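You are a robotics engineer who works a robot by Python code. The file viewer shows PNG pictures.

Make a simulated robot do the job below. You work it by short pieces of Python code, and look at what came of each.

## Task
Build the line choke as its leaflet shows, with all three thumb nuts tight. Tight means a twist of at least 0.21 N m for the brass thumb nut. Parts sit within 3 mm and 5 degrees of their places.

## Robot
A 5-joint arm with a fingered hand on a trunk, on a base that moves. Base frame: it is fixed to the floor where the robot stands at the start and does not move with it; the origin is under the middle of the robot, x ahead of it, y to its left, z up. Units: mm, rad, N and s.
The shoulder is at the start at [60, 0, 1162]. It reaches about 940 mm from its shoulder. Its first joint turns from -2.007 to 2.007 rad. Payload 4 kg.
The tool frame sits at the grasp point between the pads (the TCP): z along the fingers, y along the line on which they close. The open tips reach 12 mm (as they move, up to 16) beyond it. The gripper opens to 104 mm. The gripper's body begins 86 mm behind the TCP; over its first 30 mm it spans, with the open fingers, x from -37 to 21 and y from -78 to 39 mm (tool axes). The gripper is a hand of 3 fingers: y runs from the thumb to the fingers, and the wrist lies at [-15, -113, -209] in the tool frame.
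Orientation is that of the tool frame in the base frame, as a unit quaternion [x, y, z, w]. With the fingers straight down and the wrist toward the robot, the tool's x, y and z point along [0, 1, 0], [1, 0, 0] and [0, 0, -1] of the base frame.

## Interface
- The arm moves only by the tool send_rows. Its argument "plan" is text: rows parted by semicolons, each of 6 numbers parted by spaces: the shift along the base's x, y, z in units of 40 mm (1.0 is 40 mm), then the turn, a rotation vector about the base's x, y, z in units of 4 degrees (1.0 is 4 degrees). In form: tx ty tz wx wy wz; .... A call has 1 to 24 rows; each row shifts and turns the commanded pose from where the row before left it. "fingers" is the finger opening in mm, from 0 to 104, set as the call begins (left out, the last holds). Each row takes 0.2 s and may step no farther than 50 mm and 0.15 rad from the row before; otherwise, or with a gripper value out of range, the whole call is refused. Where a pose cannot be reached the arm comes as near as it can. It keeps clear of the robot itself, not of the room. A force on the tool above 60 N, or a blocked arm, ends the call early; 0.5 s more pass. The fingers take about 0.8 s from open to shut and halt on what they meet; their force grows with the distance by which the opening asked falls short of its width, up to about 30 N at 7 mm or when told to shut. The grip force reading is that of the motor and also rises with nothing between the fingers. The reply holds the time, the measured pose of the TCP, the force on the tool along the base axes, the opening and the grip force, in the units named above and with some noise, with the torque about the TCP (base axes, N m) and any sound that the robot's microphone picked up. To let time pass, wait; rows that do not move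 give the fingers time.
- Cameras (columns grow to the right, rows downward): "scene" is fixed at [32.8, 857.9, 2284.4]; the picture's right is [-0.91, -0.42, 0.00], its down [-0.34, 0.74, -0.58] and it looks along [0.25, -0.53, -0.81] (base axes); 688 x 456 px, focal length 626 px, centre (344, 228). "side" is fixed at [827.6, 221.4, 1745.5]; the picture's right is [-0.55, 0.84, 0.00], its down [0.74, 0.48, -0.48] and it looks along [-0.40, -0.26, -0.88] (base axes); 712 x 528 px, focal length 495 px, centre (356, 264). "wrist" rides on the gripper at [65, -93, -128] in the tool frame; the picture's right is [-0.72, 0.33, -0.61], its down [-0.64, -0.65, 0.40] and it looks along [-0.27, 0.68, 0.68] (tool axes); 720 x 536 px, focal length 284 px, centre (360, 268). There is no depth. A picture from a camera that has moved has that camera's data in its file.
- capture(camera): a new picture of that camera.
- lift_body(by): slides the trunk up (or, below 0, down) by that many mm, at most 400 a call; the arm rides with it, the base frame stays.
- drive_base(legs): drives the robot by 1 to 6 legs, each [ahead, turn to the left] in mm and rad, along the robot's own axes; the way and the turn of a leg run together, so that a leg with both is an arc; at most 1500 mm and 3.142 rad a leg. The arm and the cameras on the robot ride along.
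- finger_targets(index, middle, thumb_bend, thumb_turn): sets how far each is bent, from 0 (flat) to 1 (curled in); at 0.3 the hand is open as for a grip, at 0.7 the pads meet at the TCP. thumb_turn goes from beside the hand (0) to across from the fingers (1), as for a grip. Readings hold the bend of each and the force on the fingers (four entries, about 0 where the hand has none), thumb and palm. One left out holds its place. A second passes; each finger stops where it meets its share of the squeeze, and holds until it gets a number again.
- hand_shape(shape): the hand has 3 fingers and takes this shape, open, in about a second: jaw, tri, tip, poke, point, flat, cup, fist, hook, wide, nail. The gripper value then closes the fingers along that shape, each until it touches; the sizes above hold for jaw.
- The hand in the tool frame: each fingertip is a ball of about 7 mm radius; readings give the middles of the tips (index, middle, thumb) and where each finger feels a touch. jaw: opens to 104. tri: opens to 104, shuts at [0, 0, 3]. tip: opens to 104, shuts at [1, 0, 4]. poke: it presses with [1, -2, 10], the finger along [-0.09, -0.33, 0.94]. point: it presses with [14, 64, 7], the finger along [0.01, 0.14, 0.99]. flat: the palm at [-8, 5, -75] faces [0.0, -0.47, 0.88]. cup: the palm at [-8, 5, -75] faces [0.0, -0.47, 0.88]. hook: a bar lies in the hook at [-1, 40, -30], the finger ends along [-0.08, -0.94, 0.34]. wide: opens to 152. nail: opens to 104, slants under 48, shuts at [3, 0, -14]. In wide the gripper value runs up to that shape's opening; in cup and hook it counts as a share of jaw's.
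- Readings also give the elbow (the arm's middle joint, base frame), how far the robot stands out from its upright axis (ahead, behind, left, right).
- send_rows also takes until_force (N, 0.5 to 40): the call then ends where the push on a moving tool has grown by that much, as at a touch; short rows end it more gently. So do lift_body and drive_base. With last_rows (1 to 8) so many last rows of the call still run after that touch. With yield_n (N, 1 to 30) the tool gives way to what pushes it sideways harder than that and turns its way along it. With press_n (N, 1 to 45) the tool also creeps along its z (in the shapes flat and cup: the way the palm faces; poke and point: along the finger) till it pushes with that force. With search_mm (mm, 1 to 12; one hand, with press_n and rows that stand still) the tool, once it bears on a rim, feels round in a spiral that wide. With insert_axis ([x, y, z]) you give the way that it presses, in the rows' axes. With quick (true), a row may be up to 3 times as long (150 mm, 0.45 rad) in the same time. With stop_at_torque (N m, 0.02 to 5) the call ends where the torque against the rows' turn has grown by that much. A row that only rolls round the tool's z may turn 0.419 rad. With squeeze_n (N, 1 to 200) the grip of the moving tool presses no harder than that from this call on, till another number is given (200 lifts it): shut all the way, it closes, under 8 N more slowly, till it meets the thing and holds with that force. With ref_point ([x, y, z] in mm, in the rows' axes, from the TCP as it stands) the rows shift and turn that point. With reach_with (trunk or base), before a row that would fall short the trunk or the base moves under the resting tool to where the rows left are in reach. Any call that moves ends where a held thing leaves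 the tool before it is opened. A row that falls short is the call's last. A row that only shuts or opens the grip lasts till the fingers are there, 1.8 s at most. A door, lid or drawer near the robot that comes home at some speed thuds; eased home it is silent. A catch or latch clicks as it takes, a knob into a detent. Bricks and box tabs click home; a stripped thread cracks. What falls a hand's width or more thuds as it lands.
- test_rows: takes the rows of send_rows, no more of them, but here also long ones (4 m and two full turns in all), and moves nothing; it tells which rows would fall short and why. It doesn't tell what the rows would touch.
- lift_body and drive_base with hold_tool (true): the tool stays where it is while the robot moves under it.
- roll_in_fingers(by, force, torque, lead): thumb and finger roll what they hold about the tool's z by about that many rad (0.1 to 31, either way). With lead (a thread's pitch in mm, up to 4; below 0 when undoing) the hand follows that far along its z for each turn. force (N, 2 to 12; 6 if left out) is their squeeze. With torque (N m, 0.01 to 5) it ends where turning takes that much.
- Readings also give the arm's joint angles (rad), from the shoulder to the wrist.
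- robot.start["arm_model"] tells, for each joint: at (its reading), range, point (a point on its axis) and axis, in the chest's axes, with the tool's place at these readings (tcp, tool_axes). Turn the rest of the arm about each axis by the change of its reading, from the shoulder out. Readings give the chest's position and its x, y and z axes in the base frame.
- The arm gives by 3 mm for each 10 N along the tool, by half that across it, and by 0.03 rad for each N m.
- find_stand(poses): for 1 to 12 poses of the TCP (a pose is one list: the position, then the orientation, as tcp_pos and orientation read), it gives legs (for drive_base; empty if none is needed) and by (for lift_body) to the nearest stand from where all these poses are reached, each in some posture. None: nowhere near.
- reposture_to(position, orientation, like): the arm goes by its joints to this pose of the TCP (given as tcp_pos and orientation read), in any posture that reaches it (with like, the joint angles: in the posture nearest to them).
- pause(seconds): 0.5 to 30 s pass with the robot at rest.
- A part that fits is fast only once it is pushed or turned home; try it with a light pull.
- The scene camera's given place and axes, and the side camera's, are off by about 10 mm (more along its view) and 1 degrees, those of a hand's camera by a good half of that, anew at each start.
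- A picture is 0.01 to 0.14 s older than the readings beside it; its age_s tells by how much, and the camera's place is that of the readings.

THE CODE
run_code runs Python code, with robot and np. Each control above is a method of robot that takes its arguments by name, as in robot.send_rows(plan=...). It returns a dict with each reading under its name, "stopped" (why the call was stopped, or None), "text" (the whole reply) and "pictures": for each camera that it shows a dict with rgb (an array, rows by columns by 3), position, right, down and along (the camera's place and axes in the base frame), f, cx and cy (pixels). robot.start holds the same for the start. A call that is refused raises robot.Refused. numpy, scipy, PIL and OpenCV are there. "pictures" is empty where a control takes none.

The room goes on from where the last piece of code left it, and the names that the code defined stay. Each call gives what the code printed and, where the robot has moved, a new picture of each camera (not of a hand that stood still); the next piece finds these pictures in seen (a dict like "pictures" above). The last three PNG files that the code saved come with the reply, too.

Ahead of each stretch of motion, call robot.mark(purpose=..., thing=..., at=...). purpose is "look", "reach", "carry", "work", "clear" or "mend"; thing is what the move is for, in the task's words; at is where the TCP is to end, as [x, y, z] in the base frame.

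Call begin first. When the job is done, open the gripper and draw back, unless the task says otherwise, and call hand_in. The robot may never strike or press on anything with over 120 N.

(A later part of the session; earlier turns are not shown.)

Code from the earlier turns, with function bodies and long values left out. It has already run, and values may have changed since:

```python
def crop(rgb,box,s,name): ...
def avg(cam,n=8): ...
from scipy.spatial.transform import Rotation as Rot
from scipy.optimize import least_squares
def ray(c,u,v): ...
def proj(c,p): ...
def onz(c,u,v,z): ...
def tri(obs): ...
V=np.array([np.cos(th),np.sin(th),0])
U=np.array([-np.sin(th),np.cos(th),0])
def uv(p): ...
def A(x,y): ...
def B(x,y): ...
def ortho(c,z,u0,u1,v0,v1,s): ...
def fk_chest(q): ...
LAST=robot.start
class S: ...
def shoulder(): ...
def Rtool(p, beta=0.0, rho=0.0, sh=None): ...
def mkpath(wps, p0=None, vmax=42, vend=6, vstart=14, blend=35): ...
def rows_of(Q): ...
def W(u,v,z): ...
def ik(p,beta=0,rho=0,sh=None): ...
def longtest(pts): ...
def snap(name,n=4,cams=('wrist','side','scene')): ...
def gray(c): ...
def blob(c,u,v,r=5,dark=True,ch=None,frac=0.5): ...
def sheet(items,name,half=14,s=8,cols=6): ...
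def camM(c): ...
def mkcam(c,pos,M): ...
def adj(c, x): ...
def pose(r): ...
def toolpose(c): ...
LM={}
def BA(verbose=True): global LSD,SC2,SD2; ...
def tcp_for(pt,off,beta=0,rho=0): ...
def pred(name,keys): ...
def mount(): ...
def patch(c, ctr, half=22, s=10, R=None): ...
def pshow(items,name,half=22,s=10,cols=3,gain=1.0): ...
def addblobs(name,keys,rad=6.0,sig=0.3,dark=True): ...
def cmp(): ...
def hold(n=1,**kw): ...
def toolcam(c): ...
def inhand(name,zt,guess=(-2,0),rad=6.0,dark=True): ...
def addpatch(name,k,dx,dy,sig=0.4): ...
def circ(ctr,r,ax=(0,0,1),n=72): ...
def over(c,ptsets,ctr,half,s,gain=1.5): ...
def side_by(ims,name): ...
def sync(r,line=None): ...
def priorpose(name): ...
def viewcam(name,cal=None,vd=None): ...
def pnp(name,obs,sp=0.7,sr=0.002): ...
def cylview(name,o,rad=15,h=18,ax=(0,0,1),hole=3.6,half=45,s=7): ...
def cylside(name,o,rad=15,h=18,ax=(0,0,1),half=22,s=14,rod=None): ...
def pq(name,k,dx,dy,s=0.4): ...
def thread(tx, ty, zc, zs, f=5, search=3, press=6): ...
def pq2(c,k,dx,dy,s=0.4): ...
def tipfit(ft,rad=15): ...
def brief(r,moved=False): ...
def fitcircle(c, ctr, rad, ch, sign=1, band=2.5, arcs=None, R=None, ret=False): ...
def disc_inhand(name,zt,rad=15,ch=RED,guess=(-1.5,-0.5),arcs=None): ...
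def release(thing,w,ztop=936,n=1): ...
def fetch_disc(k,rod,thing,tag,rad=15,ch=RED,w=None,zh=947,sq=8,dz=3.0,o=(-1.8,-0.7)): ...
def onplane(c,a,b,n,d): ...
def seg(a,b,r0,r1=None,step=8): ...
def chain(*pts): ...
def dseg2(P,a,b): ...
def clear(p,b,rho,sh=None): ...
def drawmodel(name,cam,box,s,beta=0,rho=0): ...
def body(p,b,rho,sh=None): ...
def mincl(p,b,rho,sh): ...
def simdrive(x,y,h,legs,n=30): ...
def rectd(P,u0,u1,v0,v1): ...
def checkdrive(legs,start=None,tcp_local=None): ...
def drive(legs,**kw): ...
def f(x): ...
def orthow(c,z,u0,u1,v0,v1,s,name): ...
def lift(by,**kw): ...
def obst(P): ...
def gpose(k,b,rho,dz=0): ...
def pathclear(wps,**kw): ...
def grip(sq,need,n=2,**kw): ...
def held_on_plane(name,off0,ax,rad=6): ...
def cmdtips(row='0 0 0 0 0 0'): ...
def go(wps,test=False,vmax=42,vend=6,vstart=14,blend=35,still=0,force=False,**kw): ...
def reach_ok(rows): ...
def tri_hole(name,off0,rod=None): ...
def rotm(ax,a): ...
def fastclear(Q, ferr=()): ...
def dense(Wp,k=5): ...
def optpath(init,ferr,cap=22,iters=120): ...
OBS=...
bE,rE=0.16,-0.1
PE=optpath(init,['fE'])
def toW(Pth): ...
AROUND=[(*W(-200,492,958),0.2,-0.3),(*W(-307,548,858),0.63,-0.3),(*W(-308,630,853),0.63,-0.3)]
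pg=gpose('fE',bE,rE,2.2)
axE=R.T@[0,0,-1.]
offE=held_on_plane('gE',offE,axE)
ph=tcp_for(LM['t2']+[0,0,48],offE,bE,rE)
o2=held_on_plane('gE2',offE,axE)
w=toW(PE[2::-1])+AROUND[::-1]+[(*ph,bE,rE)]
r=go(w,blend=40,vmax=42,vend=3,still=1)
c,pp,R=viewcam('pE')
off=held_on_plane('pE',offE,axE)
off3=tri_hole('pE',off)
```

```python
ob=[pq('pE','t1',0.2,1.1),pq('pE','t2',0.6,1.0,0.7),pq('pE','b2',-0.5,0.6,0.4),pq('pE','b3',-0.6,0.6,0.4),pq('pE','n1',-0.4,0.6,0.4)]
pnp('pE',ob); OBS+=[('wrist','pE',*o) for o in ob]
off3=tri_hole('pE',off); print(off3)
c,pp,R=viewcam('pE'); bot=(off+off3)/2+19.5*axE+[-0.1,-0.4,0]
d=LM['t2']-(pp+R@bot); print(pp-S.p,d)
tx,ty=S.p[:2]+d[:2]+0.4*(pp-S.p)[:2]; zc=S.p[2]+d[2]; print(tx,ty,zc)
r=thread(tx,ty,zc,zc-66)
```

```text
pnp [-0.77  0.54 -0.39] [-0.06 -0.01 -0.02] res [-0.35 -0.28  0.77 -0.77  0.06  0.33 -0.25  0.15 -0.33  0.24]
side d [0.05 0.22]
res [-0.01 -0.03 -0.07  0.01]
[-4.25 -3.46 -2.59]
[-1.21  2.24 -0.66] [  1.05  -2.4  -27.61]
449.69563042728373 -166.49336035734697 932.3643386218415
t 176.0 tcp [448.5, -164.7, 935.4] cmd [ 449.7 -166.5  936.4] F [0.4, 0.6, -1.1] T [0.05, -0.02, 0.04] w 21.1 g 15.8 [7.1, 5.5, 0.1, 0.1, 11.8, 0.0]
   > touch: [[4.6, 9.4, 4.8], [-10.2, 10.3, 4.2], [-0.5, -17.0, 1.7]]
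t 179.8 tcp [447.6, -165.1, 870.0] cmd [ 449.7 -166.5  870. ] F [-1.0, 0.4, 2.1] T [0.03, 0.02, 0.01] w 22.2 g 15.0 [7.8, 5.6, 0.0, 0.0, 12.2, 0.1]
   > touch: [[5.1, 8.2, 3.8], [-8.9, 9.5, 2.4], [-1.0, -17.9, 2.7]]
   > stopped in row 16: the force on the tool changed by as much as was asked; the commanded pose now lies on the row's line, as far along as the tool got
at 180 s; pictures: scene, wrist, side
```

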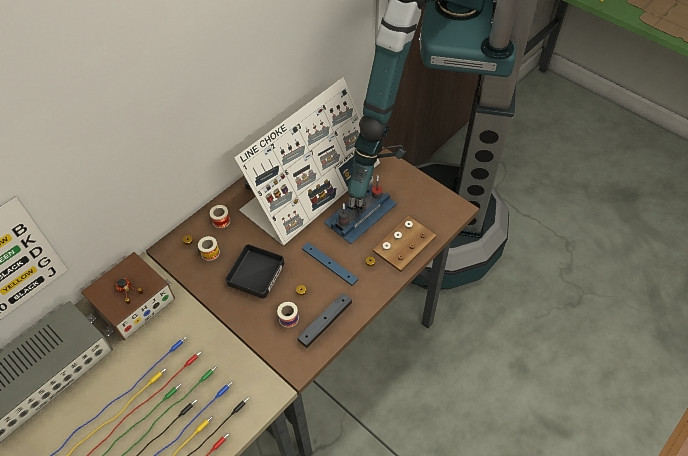

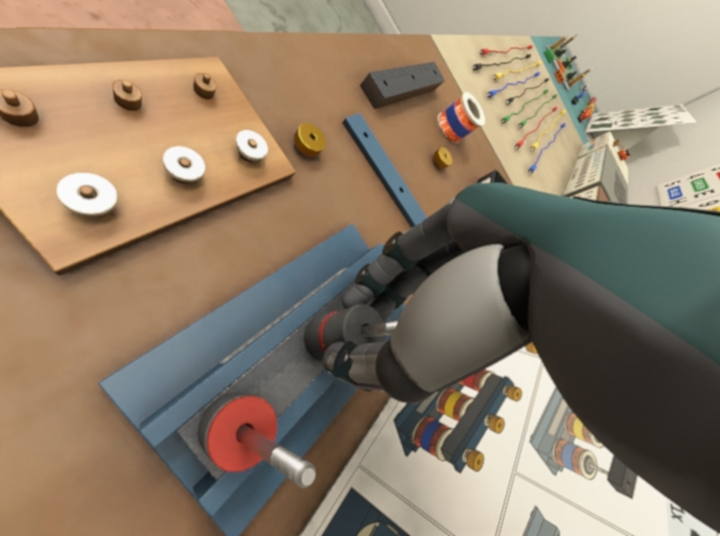

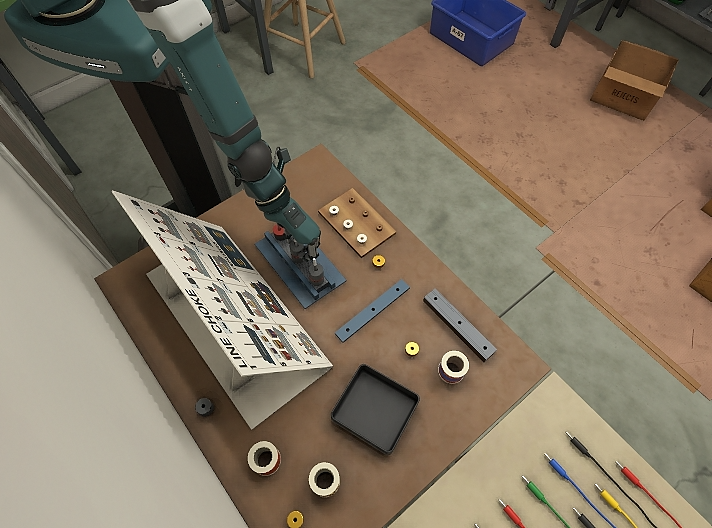

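```python
def resync(apply=True,xy=True):
    ds=[]
    for e in (0,1/3,2/3):
        T,t=cmdtips('%.4f %.4f %.4f 0 0 0'%((e/40,)*3)); ds.append((T-e-(S.p+np.array(LAST['fingertips'])@S.R.T)).mean(0))
    d=np.mean(ds,0); print('cmd offset',d)
    if apply:
        S.p=S.p+d*[xy,xy,1]; S.nz=9
    return d
resync(False)
release('fifth core ring',42,ztop=940,n=1)
resync()
addblobs('gE',['fF'],rad=5,sig=0.4); BA(False); print(uv(LM['fF']))
for b in (0.05,0.08,0.12):
    print(b,[ (rho,float(fastclear(np.array([[*uv(gpose('fF',b,rho,1)),b,rho]]))[0][0].round(1))) for rho in (-0.3,-0.25,-0.2,-0.15,-0.1,-0.05,0)])
bF,rF=0.1,-0.15
gF=np.r_[uv(gpose('fF',bF,rF,1)),bF,rF]
init=np.array([PE[3],[-130,817,835,0.3,-0.62],[-80,814,832,0.32,-0.62],[-30,813,832,0.32,-0.6],[20,813,835,0.3,-0.6],[70,814,845,0.24,-0.55],[110,814,846,0.18,-0.42],[gF[0],gF[1]+4,833,0.14,-0.3],gF])
PF=optpath(init,['fF'],iters=100); print(PF); c_,D_=fastclear(dense(PF),['fF']); print(c_.round(),D_.max())
```

```text
cmd offset [-0.81  0.63 -0.79]
t 180.9 tcp [447.7, -165.3, 869.7] cmd [ 449.7 -166.5  870. ] F [0.3, -0.3, -0.6] T [-0.02, 0.01, 0.0] w 42.5 g 0.0 [0.0, 0.0, 0.0, 0.0, 0.1, 0.0]
   > mean force: [-0.06, 0.28, 0.58]
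t 182.1 tcp [448.3, -166.7, 941.4] cmd [ 449.7 -166.5  940. ] F [-1.5, -0.4, -0.7] T [-0.02, 0.01, -0.01] w 42.5 g 0.0 [0.0, 0.1, 0.1, 0.1, 0.0, 0.0]
cmd offset [-0.6   0.51 -0.83]
fF [402.76 125.77] d [-0.64  0.49]
[125.94 807.32 820.78]
0.05 [(-0.3, 5.7), (-0.25, 7.1), (-0.2, 8.6), (-0.15, 9.9), (-0.1, 11.1), (-0.05, 9.8), (0, 6.6)]
0.08 [(-0.3, 7.6), (-0.25, 9.1), (-0.2, 10.5), (-0.15, 11.8), (-0.1, 12.3), (-0.05, 9.0), (0, 5.7)]
0.12 [(-0.3, 10.0), (-0.25, 10.7), (-0.2, 11.1), (-0.15, 11.4), (-0.1, 11.2), (-0.05, 7.8), (0, 4.6)]
[[-183.45  812.11  834.3     0.31   -0.59]
 [-131.64  816.91  835.18    0.29   -0.69]
 [ -79.39  819.01  843.23    0.29   -0.74]
 [ -26.95  819.46  848.09    0.28   -0.73]
 [  22.09  817.58  847.77    0.23   -0.69]
 [  65.67  817.97  849.61    0.17   -0.6 ]
 [ 101.79  817.49  850.37    0.12   -0.48]
 [ 124.84  812.57  841.3     0.09   -0.33]
 [ 127.51  805.33  816.51    0.1    -0.15]]
[22. 21. 19. 19. 21. 22. 22. 22. 22. 22. 22. 22. 18. 17. 19. 21. 22. 22. 22. 23. 23. 23. 23. 23. 23. 23. 22. 21. 21. 21. 20. 20. 20. 19. 19. 19. 18. 17. 17.
 15. 12.] 676.0565173106841
at 182 s; pictures: scene, wrist, side
```

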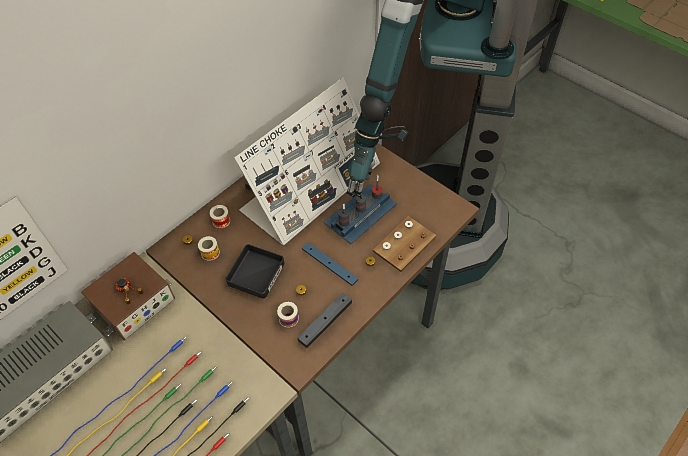

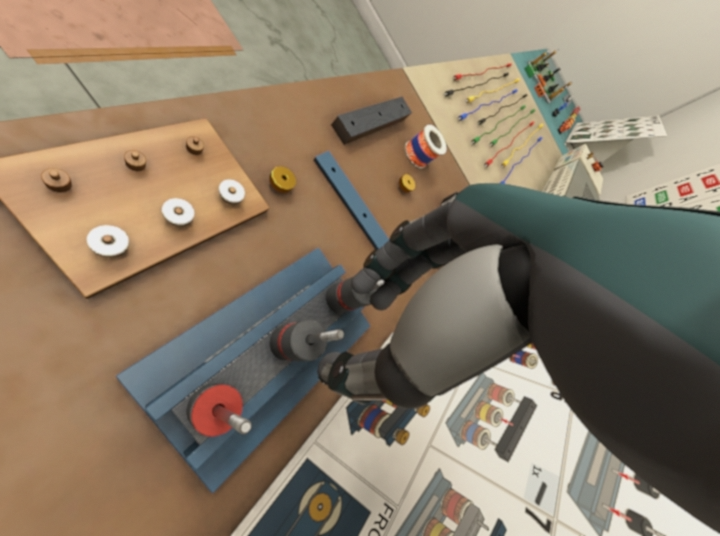

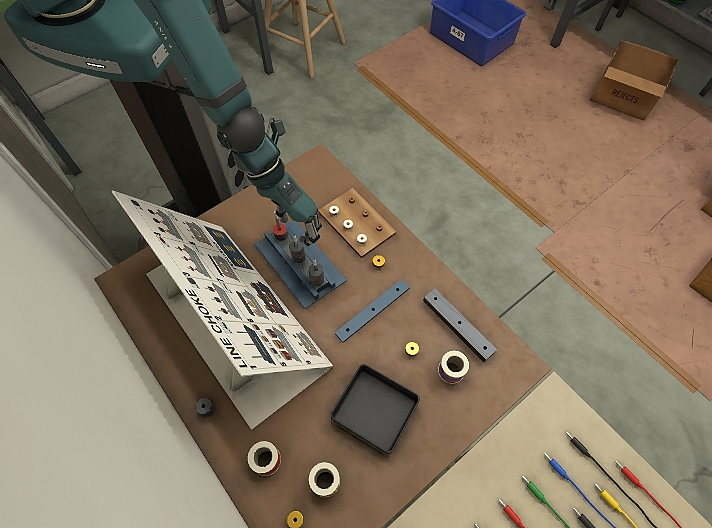

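```python
robot.mark(purpose='reach',thing='sixth core ring, behind the leaflet',at=list(map(float,gpose('fF',bF,rF,1))))
w=[(*W(-60,485,956),bE,rE-0.05)]+AROUND+toW(PE[:4])
pathclear(w,blend=40)
r=go(w,blend=40,vmax=40,vend=22)
pathclear(toW(PF[1:8]),blend=25)
r=go(toW(PF[1:8]),blend=25,vmax=24,vstart=18,vend=4)
v=snap('hF',cams=('wrist','side')); c,pp,R=viewcam('hF'); print(pp-S.p)
pshow([(c,LM[k],[3.3,15],k) for k in ['fF']]+[(c,LM['cr'],[15,25],'cr')],'a.png',gain=1.5,half=32,s=8)
crop(v['side']['rgb'],(0,130,280,480),3.2,'b.png')
```

```text
min ((14.9, 'palm-leaf'), [-308.0, 623.0, 854.0], 346) D 322 485
t 186.6 tcp [715.6, -426.6, 832.1] cmd [ 714.9 -426.7  834.3] F [-0.7, 0.4, 0.5] T [0.0, 0.0, -0.02] w 42.5 g 0.1 [0.1, 0.1, 0.0, 0.0, 0.1, 0.1]
min ((17.2, 'cam-gus'), [-49.0, 819.0, 846.0], 550) D 452 667
t 190.2 tcp [810.8, -132.9, 842.1] cmd [ 811.1 -133.8  841.3] F [-0.2, 0.7, -0.3] T [0.02, 0.01, 0.0] w 42.5 g 0.0 [0.1, 0.1, 0.0, 0.0, 0.1, 0.0]
[0.03 0.41 0.16]
at 190 s; pictures: scene, wrist, side, a.png, b.png
```

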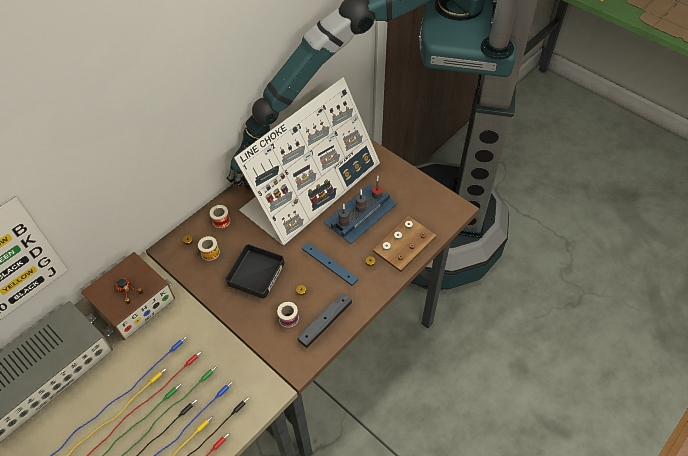

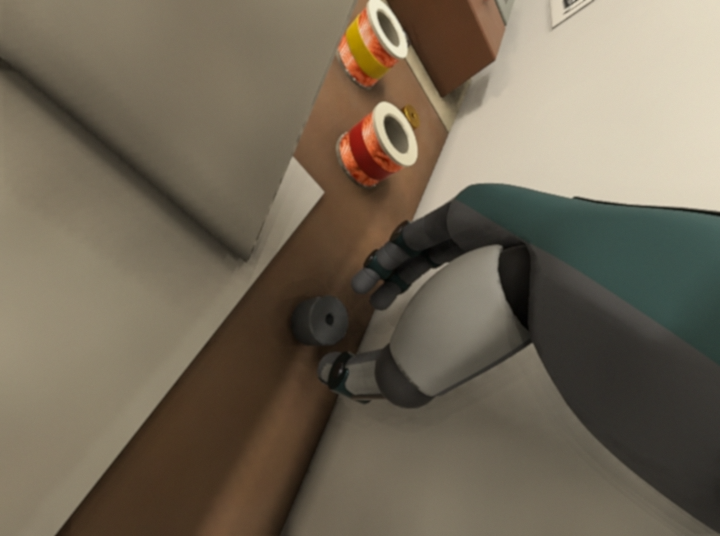

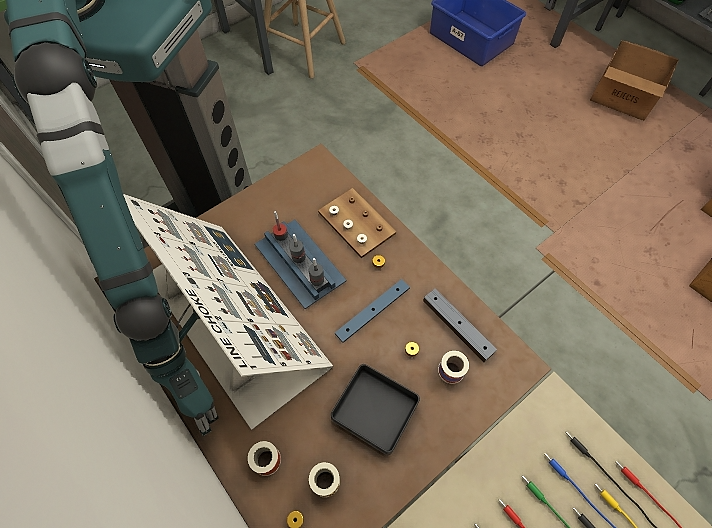

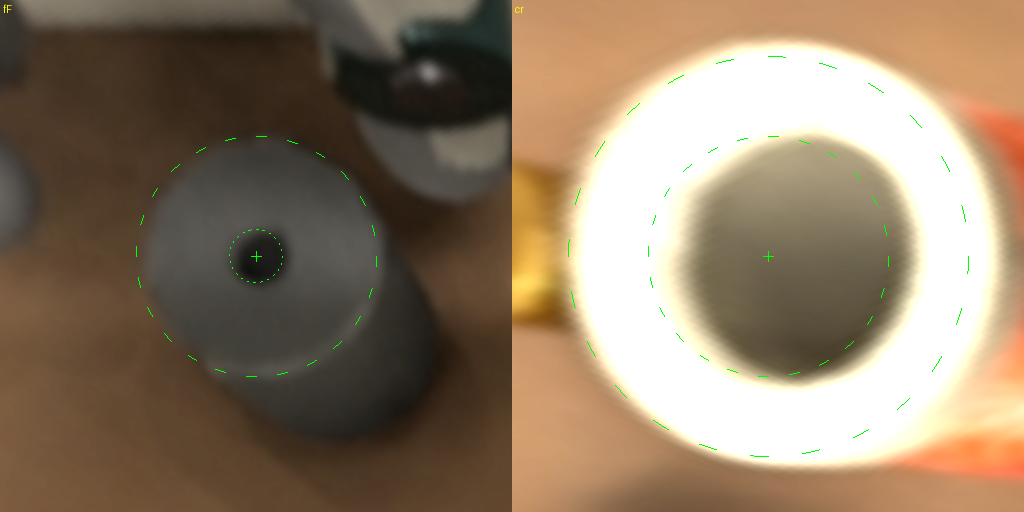

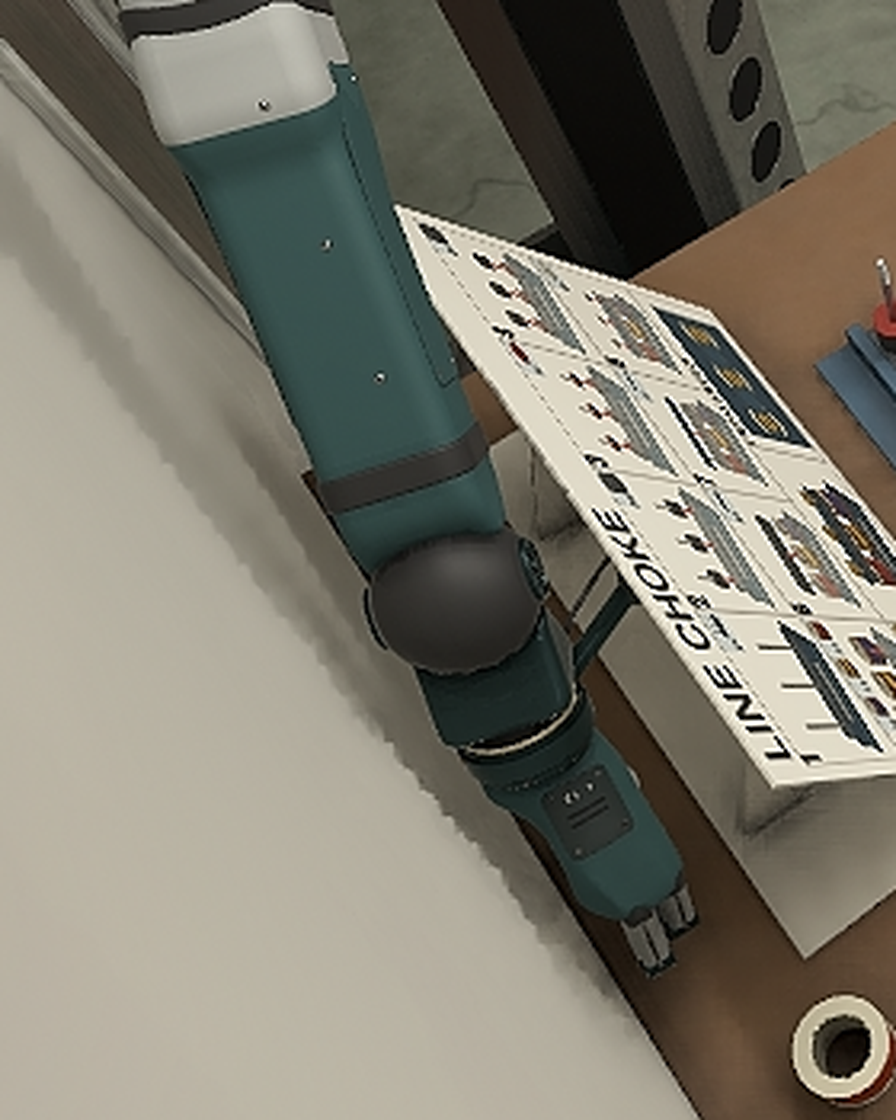

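```python
addblobs('hF',['fF']); LM['fF']=LM['fF']-U*0.5-V*0.2
pg=gpose('fF',bF,rF,1.0); PF[-1]=np.r_[uv(pg),bF,rF]
r=go(toW(PF[-1:]),vmax=8,vstart=6,vend=4,until_force=4)
assert not r['stopped']
r=grip(15,8,n=3)
v=snap('gF',cams=('wrist','side')); c,pp,R=viewcam('gF')
offF=R.T@(LM['fF']-pp); axF=R.T@[0,0,-1.]; print(offF,axF); offF=held_on_plane('gF',offF,axF); print(offF)
assert r['width']>17 and r['finger forces'][4]>7 and min(r['finger forces'][:2])>1.5
ph=tcp_for(LM['t1']+[0,0,50],offF,bF,rF)
robot.mark(purpose='carry',thing='sixth core ring onto the right rod',at=[float(ph[0]),float(ph[1]),867])
r=go(toW(PF[-2::-1]),blend=25,vmax=24,vstart=6,vend=18); print(r['fingertips'])
v=snap('gF2',cams=('wrist',)); o2=held_on_plane('gF2',offF,axF); print(o2)
side_by([cylview('gF',offF,h=19.5,ax=axF),cylview('gF2',o2,h=19.5,ax=axF)],'a.png')
```

```text
fF [329.46 319.22] d [-1.11  0.51]
t 192.0 tcp [804.9, -130.3, 816.2] cmd [ 804.7 -129.4  816.5] F [-0.4, -0.6, -0.6] T [0.01, 0.0, 0.0] w 42.5 g 0.1 [0.1, 0.1, 0.0, 0.1, 0.0, 0.0]
t 193.8 tcp [804.9, -129.9, 816.1] cmd [ 804.7 -129.4  816.5] F [0.5, -0.1, 0.3] T [-0.03, 0.01, -0.01] w 24.6 g 10.6 [5.6, 4.0, 0.1, 0.0, 9.3, 0.0]
   > mean force: [0.03, -0.21, 0.06]
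   > touch: [[4.2, 13.7, 4.3], [-10.2, 13.5, 4.1], [-1.0, -12.1, 2.4]]
[[5.9, 17.9, 2.6], [-11.6, 18.3, 3.1], [0.4, -19.4, 2.2]]
[-2.1  -1.27 -4.44] [0.08 0.11 0.99]
[-3.85  0.34 -4.47]
t 197.8 tcp [712.7, -426.5, 833.6] cmd [ 714.9 -426.7  834.3] F [0.4, -0.1, -1.0] T [0.0, 0.01, 0.02] w 22.7 g 15.3 [7.3, 5.5, 0.0, 0.0, 12.3, 0.0]
   > touch: [[3.7, 14.0, 4.0], [-9.9, 14.3, 4.4], [-0.9, -12.7, 3.0]]
[[6.3, 18.5, 3.9], [-11.2, 19.4, 4.5], [0.1, -17.2, 2.4]]
[-3.86  0.91 -4.53]
at 198 s; pictures: scene, wrist, side, a.png
```

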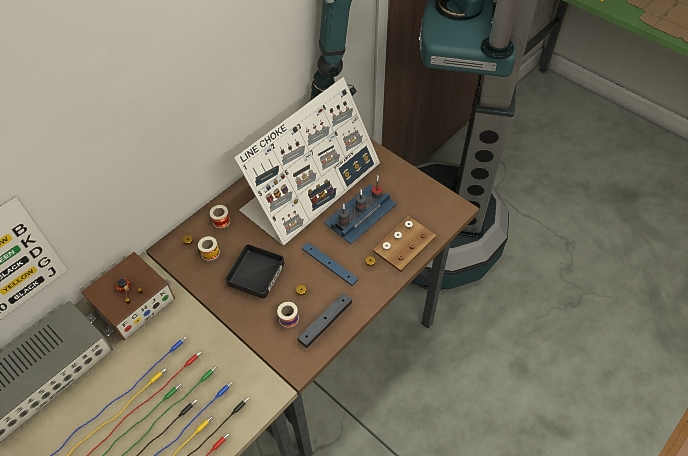

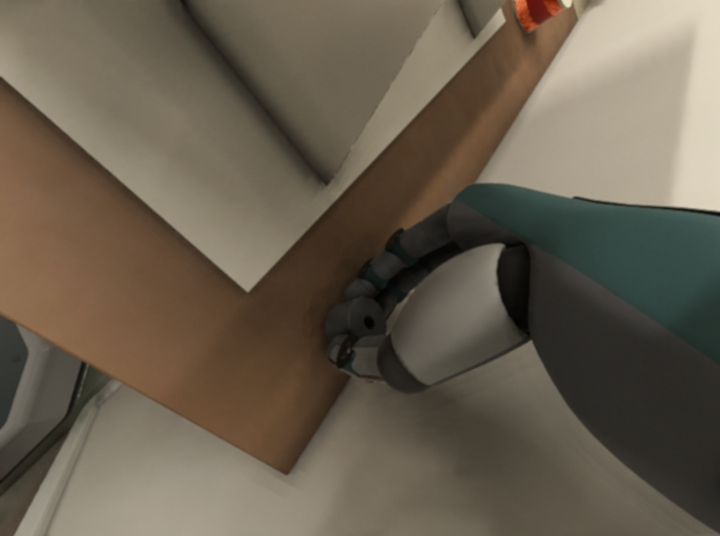

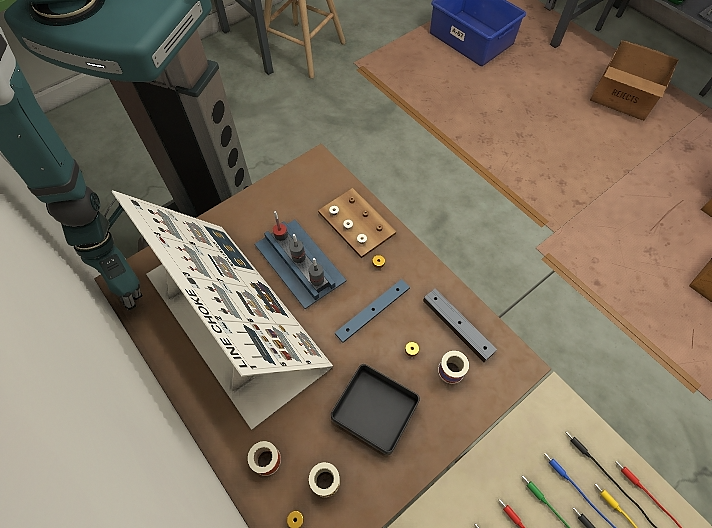

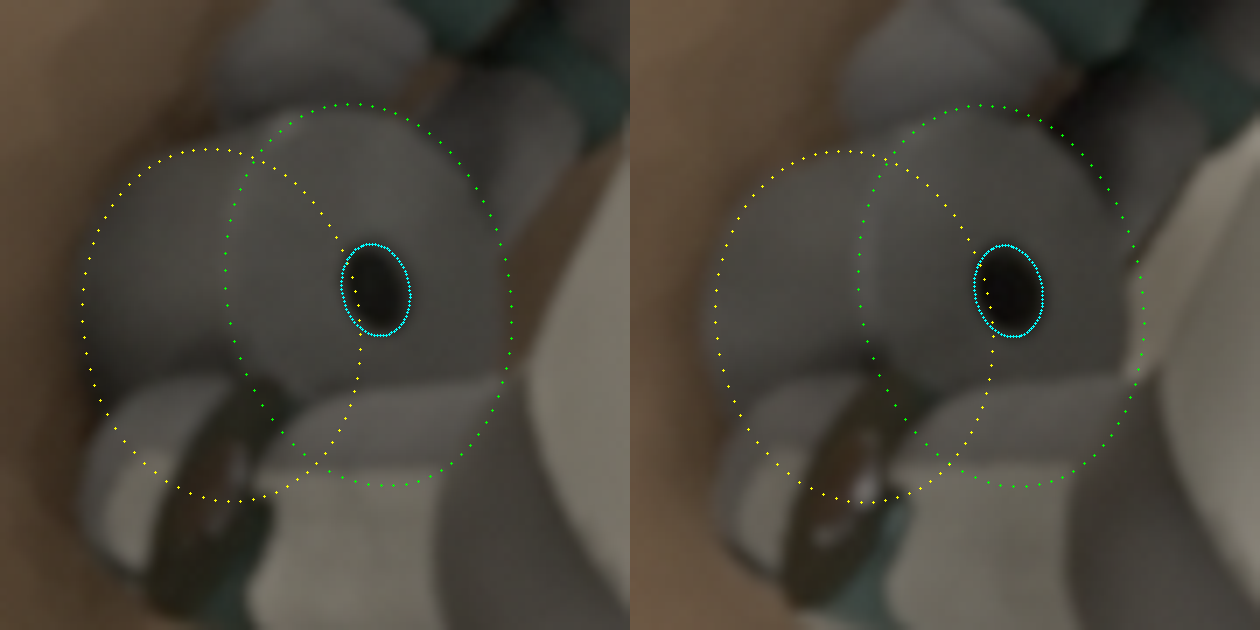

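```python
w=toW(PE[2::-1])+AROUND[::-1]+[(*ph,bF,rF)]
r=go(w,blend=40,vmax=42,vstart=20,vend=3,still=1); print(r['fingertips'])
v=snap('pF',cams=('wrist','side','scene')); c,pp,R=viewcam('pF'); off=held_on_plane('pF',offF,axF); print(off,pp-S.p,pp+R@(off+19.5*axF)-LM['t1'])
pshow([(c,LM[k],[2.2,3],k) for k in ['t1','t2','t3','b2','b3','n1']],'a.png',gain=1.2,half=16,cols=3)
off3=tri_hole('pF',off); print(off3)
side_by([cylview('pF',off3,h=19.5,ax=axF),cylside('pF',off3,h=19.5,ax=axF,rod='t1')],'b.png')
```

```text
t 202.2 tcp [425.7, -236.1, 960.2] cmd [ 426.3 -235.9  961.2] F [0.1, 0.6, -0.8] T [-0.03, 0.0, 0.03] w 22.2 g 15.8 [7.0, 5.8, 0.1, 0.1, 12.7, 0.1]
   > touch: [[5.3, 12.2, 4.0], [-9.9, 14.6, 3.7], [-1.5, -13.1, 2.9]]
[[7.4, 17.2, 3.8], [-11.2, 19.4, 4.5], [0.1, -17.2, 2.4]]
[-3.79  0.52 -4.5 ] [-0.15 -0.94 -0.81] [-0.24 -0.77 29.69]
side d [0.29 0.15]
res [-0.08 -0.36 -0.81  0.18]
[-3.9   0.81 -4.21]
at 202 s; pictures: scene, wrist, side, a.png, b.png
```

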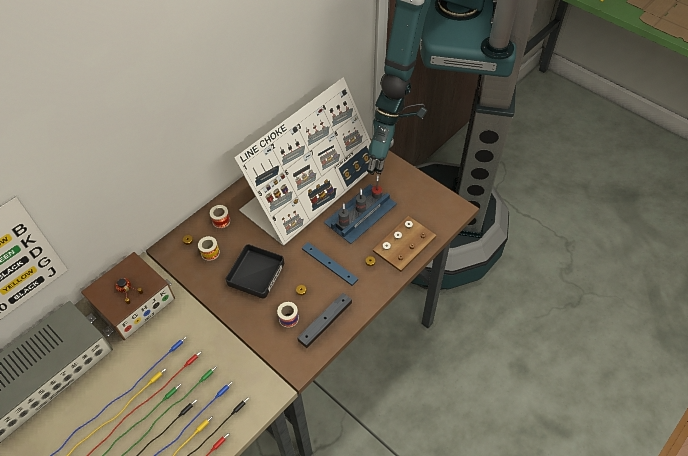

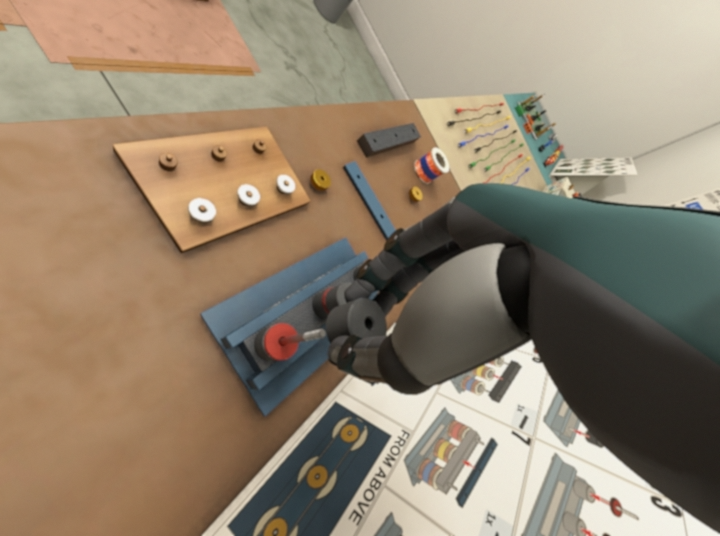

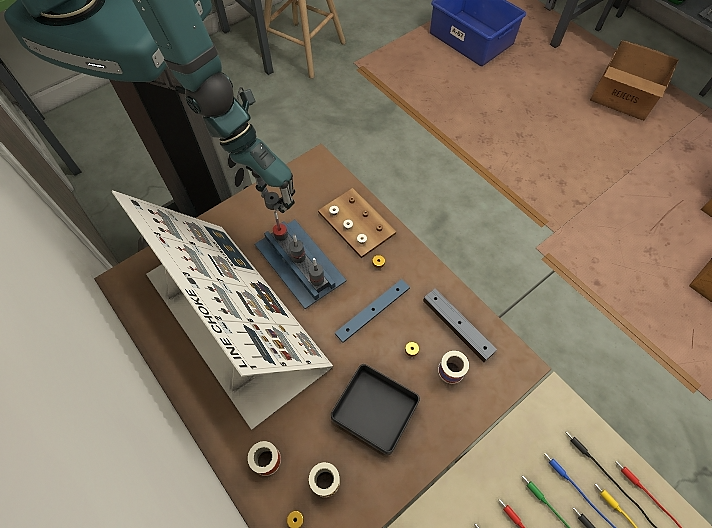

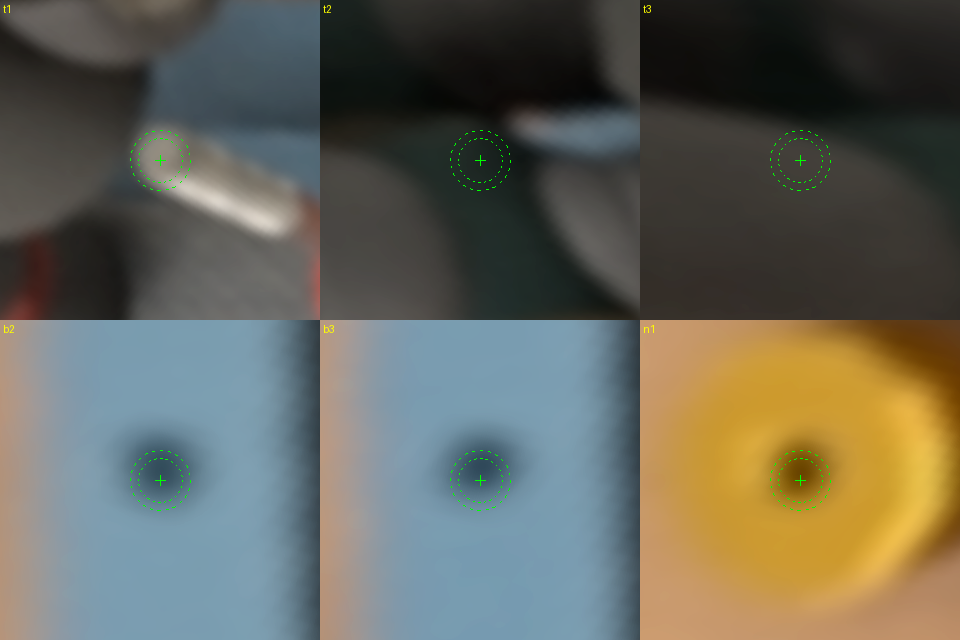

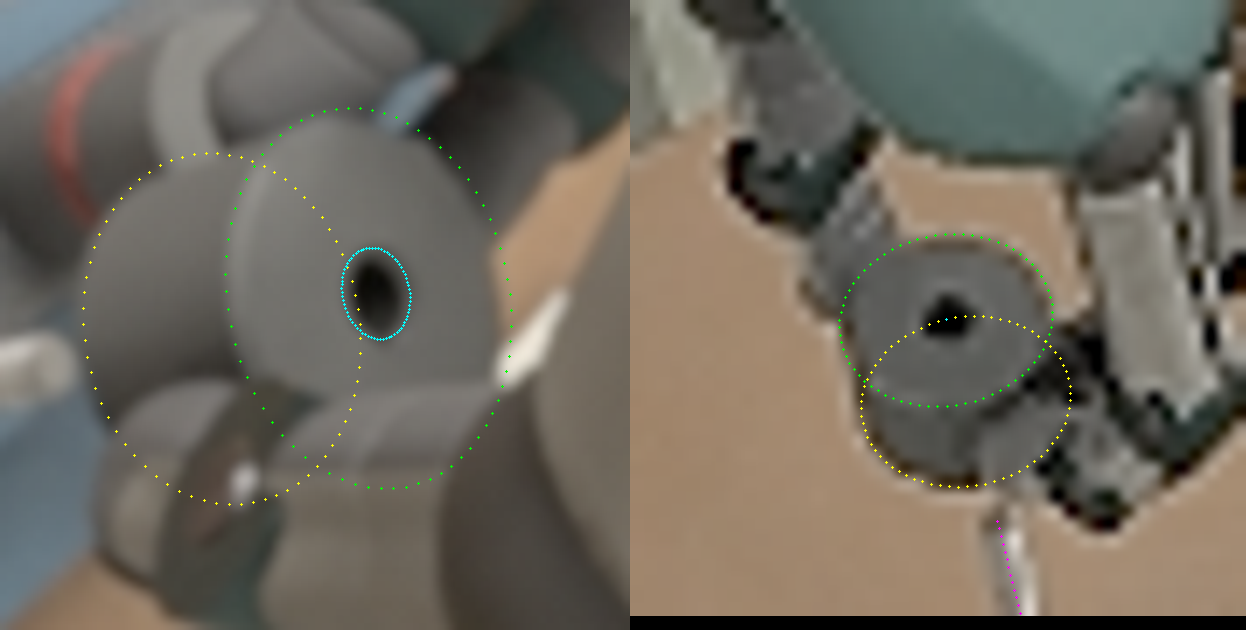

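```python
ob=[pq('pF','t1',0.2,0.4,0.5),pq('pF','b2',0,1.0,0.4),pq('pF','b3',0.3,1.0,0.4),pq('pF','n1',0.3,1.0,0.4)]
pnp('pF',ob); OBS+=[('wrist','pF',*o) for o in ob]
off3=tri_hole('pF',off); print(off3)
c,pp,R=viewcam('pF'); bot=(off+off3)/2+19.5*axF+[-0.2,-0.4,0]
d=LM['t1']-(pp+R@bot); print(pp-S.p,d)
tx,ty=S.p[:2]+d[:2]+0.4*(pp-S.p)[:2]; zc=S.p[2]+d[2]; print(tx,ty,zc)
r=thread(tx,ty,zc,zc-66)
if r['tcp_pos'][2]<873:
    release('sixth core ring',60,ztop=950,n=1); resync()
    v=snap('q2'); crop(v['wrist']['rgb'],(150,100,480,430),3.5,'a.png')
```

```text
pnp [-0.4   0.2   0.15] [0.01 0.04 0.06] res [ 0.15  0.03 -0.34 -0.09 -0.03 -0.15 -0.01 -0.32]
side d [0.07 0.27]
res [-0.   -0.01 -0.03  0.01]
[-4.01  0.84 -4.1 ]
[-0.55 -0.74 -0.66] [  0.32   0.82 -29.69]
426.3471178495802 -235.33854272253024 931.5393265545583
t 203.3 tcp [426.9, -237.4, 933.5] cmd [ 426.3 -235.3  935.5] F [0.4, -0.2, -0.7] T [-0.03, 0.0, 0.02] w 22.2 g 15.4 [7.1, 5.7, 0.0, 0.0, 12.5, 0.0]
   > touch: [[4.5, 13.5, 4.0], [-9.8, 13.9, 3.5], [-1.3, -13.0, 3.0]]
t 207.0 tcp [425.7, -233.5, 868.8] cmd [ 426.3 -235.3  868.8] F [-0.8, -0.7, 1.5] T [0.03, 0.0, -0.02] w 22.2 g 15.2 [6.3, 6.3, 0.0, 0.1, 13.2, 0.0]
   > touch: [[4.5, 13.1, 4.8], [-9.8, 13.2, 3.9], [-1.3, -13.7, 3.6]]
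   > stopped in row 16: the force on the tool changed by as much as was asked; the commanded pose now lies on the row's line, as far along as the tool got
t 208.3 tcp [425.6, -234.3, 868.2] cmd [ 426.3 -235.3  868.8] F [0.0, 0.3, 0.4] T [0.03, -0.01, -0.03] w 59.8 g 0.1 [0.0, 0.0, 0.0, 0.0, 0.1, 0.0]
   > mean force: [-0.26, -0.21, 0.71]
t 209.6 tcp [426.1, -236.8, 949.9] cmd [ 426.3 -235.3  950. ] F [-0.1, 0.1, -0.2] T [-0.03, 0.01, 0.04] w 60.0 g 0.1 [0.0, 0.0, 0.0, 0.0, 0.0, 0.0]
cmd offset [ 0.67 -0.22  0.84]
at 210 s; pictures: scene, wrist, side, a.png
```

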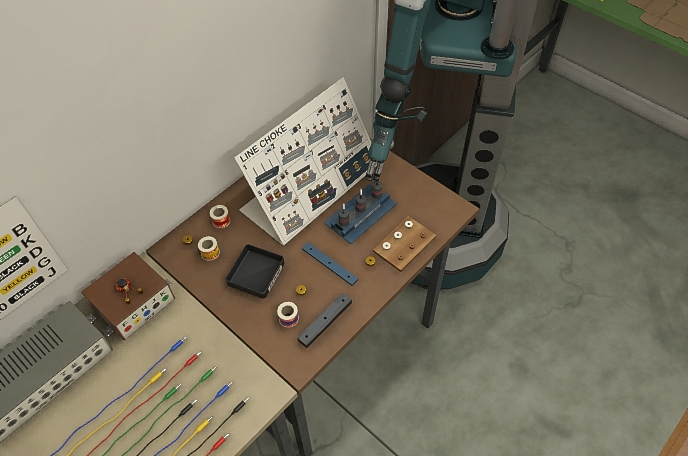

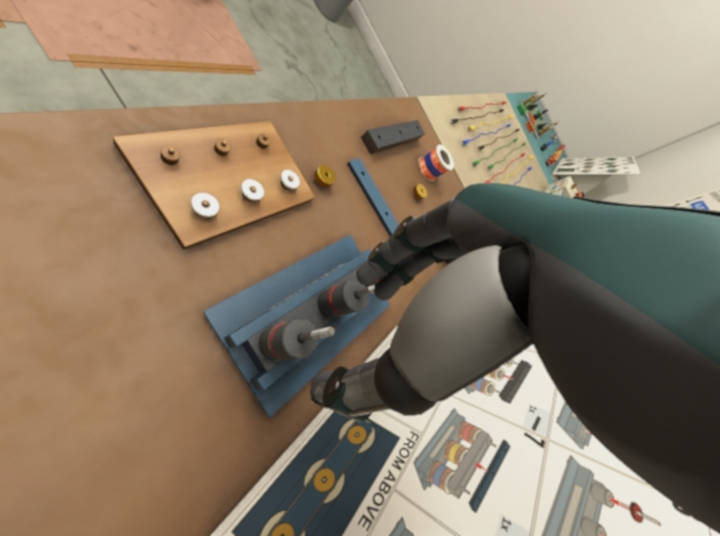

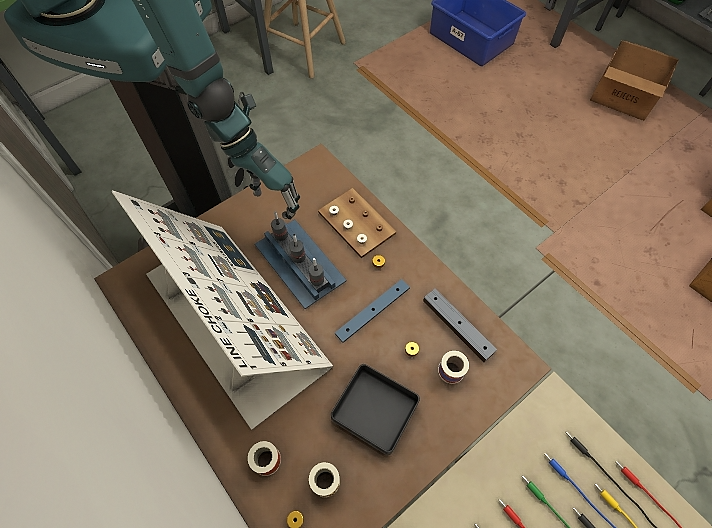

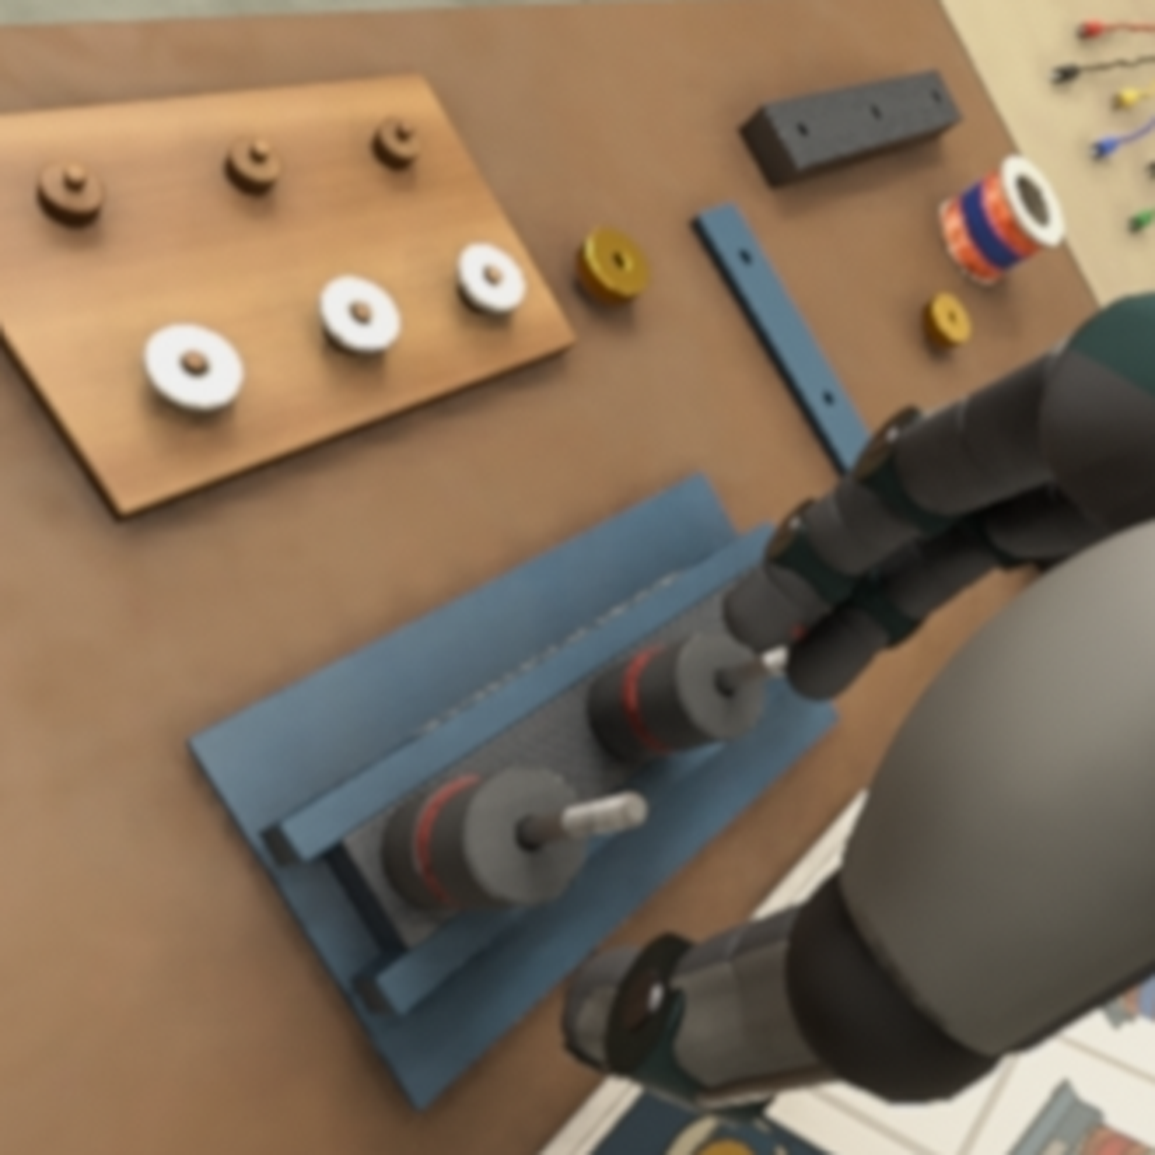

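```python
def hd(a): return np.radians(71.9-a)     # heading given in degrees from +u toward +v
def planB(st,pre=[]):
    goal=W(241,10.6,0)[:2]
    def f(x):
        P=simdrive(*st,pre+[(0,x[0]),(x[1],0),(370,hd(35)-(st[2]+sum(l[1] for l in pre)+x[0]))]); return P[-1,:2]-goal
    s=least_squares(f,[1.2,800]); x=s.x
    return pre+[[0,x[0]],[x[1],0],[370,hd(35)-(st[2]+sum(l[1] for l in pre)+x[0])]]
st=LAST['robot x, y, heading']; legs=planB(st,[[-580,0]]); print(legs)
q=Rot.from_rotvec([0,0,-S.head]).apply(S.p-S.chest)
checkdrive(legs[:2],tcp_local=q[:2]); checkdrive(legs)
robot.mark(purpose='reach',thing='blue coil',at=[float(LM['cp'][0]),float(LM['cp'][1]),833])
r=drive(legs[:2])
```

```text
[[-580, 0], [0, np.float64(1.1712417710480079)], [np.float64(789.4657336077192), 0], [370, np.float64(-0.7562152770621002)]]
end [-891.66   41.62    0.  ] head 80.22794377897456 legR 62.04157456749999 legL 745.0415745675 wall 31.913584654373267
 column-table 253.1538251310419
 tcp-leaflet 105.62906308035429 tcp-wall 375.6290630803543 tcp-rods 15.718734214633118 end [-750.21 -441.72    0.  ]
end [241.   10.6   0. ] head 36.90000000000002 legR 34.52557818029658 legL 36.569310381508046 wall 31.913584654373267
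 column-table 151.044812139366
base [-223.2, -864.6, 1.382] [-891.16   56.46] chest [-228.6 -865.6 1283.1] 79.33845927860236
t 215.7 tcp [-637.3, -574.0, 949.7] cmd [-639.6 -574.6  952.9] F [0.2, 0.6, 0.5] T [0.02, 0.0, 0.0] w 60.0 g 0.1 [0.0, 0.0, 0.1, 0.0, 0.0, 0.2]
at 216 s; pictures: scene, wrist, side
```

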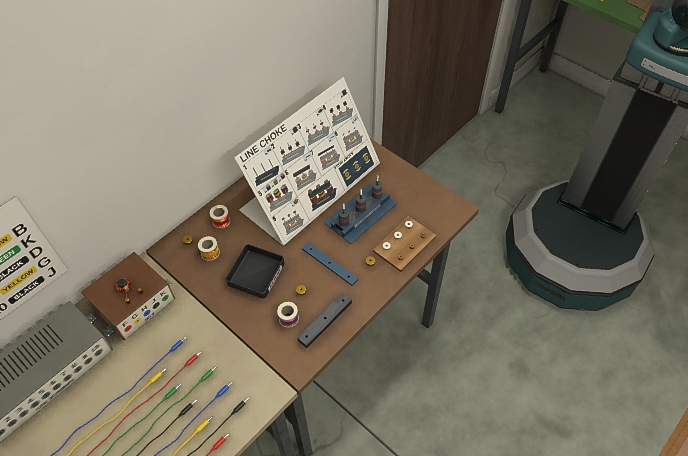

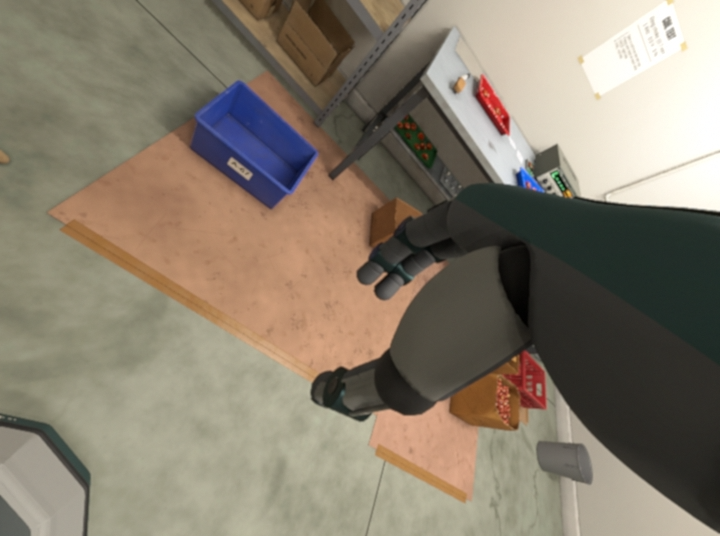

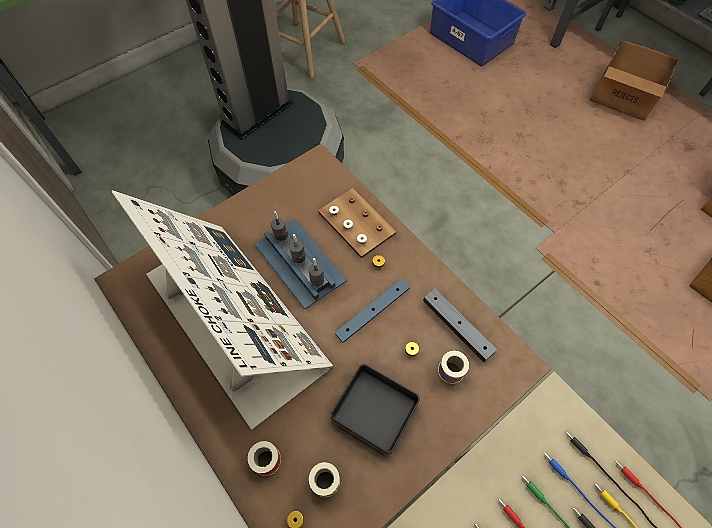

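```python
S.p=np.array([-638.0,-574.2,950.8]); S.chest[2]=1281.5; resync()
def loc(Rr,deg,z):
    a=S.head+np.radians(deg); s=shoulder(); return (s[0]+Rr*np.cos(a),s[1]+Rr*np.sin(a),z)
w=[(*loc(460,45,945),0.06,-0.1),(*loc(420,5,930),0.02,-0.03),(*loc(385,-25,915),0,0),(*loc(355,-42.6,905),0,0)]
r=go(w,blend=200,vmax=48,fingers=68)
st=[S.chest[0]+1.5,S.chest[1],S.head]; goal=W(241,10.6,0)[:2]
def mk(x): return [[250,x[0]],[x[1],0],[380,hd(35)-(st[2]+x[0])]]
s=least_squares(lambda x:simdrive(*st,mk(x))[-1,:2]-goal,[0.05,500]); legs=mk(s.x); print(legs)
q=Rot.from_rotvec([0,0,-S.head]).apply(S.p-S.chest)
checkdrive(legs,start=st,tcp_local=q[:2])
r=drive(legs[:2])
```

```text
cmd offset [ 0.29  0.06 -1.41]
t 220.4 tcp [67.4, -594.7, 905.1] cmd [  67.  -594.3  905. ] F [-0.7, 1.0, -0.3] T [0.0, -0.02, -0.03] w 68.4 g 0.0 [0.0, 0.1, 0.0, 0.1, 0.0, 0.0]
[[250, np.float64(0.03533468898795039)], [np.float64(532.9166375282081), 0], [380, np.float64(-0.7760255328730989)]]
end [241.   10.6   0. ] head 36.90000000000021 legR 30.925153048506786 legL 36.56931038150094 wall 501.0243147551506
 column-table 151.04481213935873
 tcp-leaflet 233.75888593185343 tcp-wall 447.26675501030434 tcp-rods 305.7321062271028 end [366.38 391.73   0.  ]
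base [-105.4, -93.9, 1.423] [-122.    -71.01] chest [-108.9  -97.7 1282.3] 81.65111974619438
t 224.9 tcp [174.9, 186.1, 904.8] cmd [175.5 185.3 905.8] F [-0.4, 0.7, 0.4] T [0.03, -0.01, 0.03] w 68.4 g 0.0 [0.0, 0.0, 0.0, 0.0, 0.1, 0.0]
at 225 s; pictures: scene, wrist, side
```

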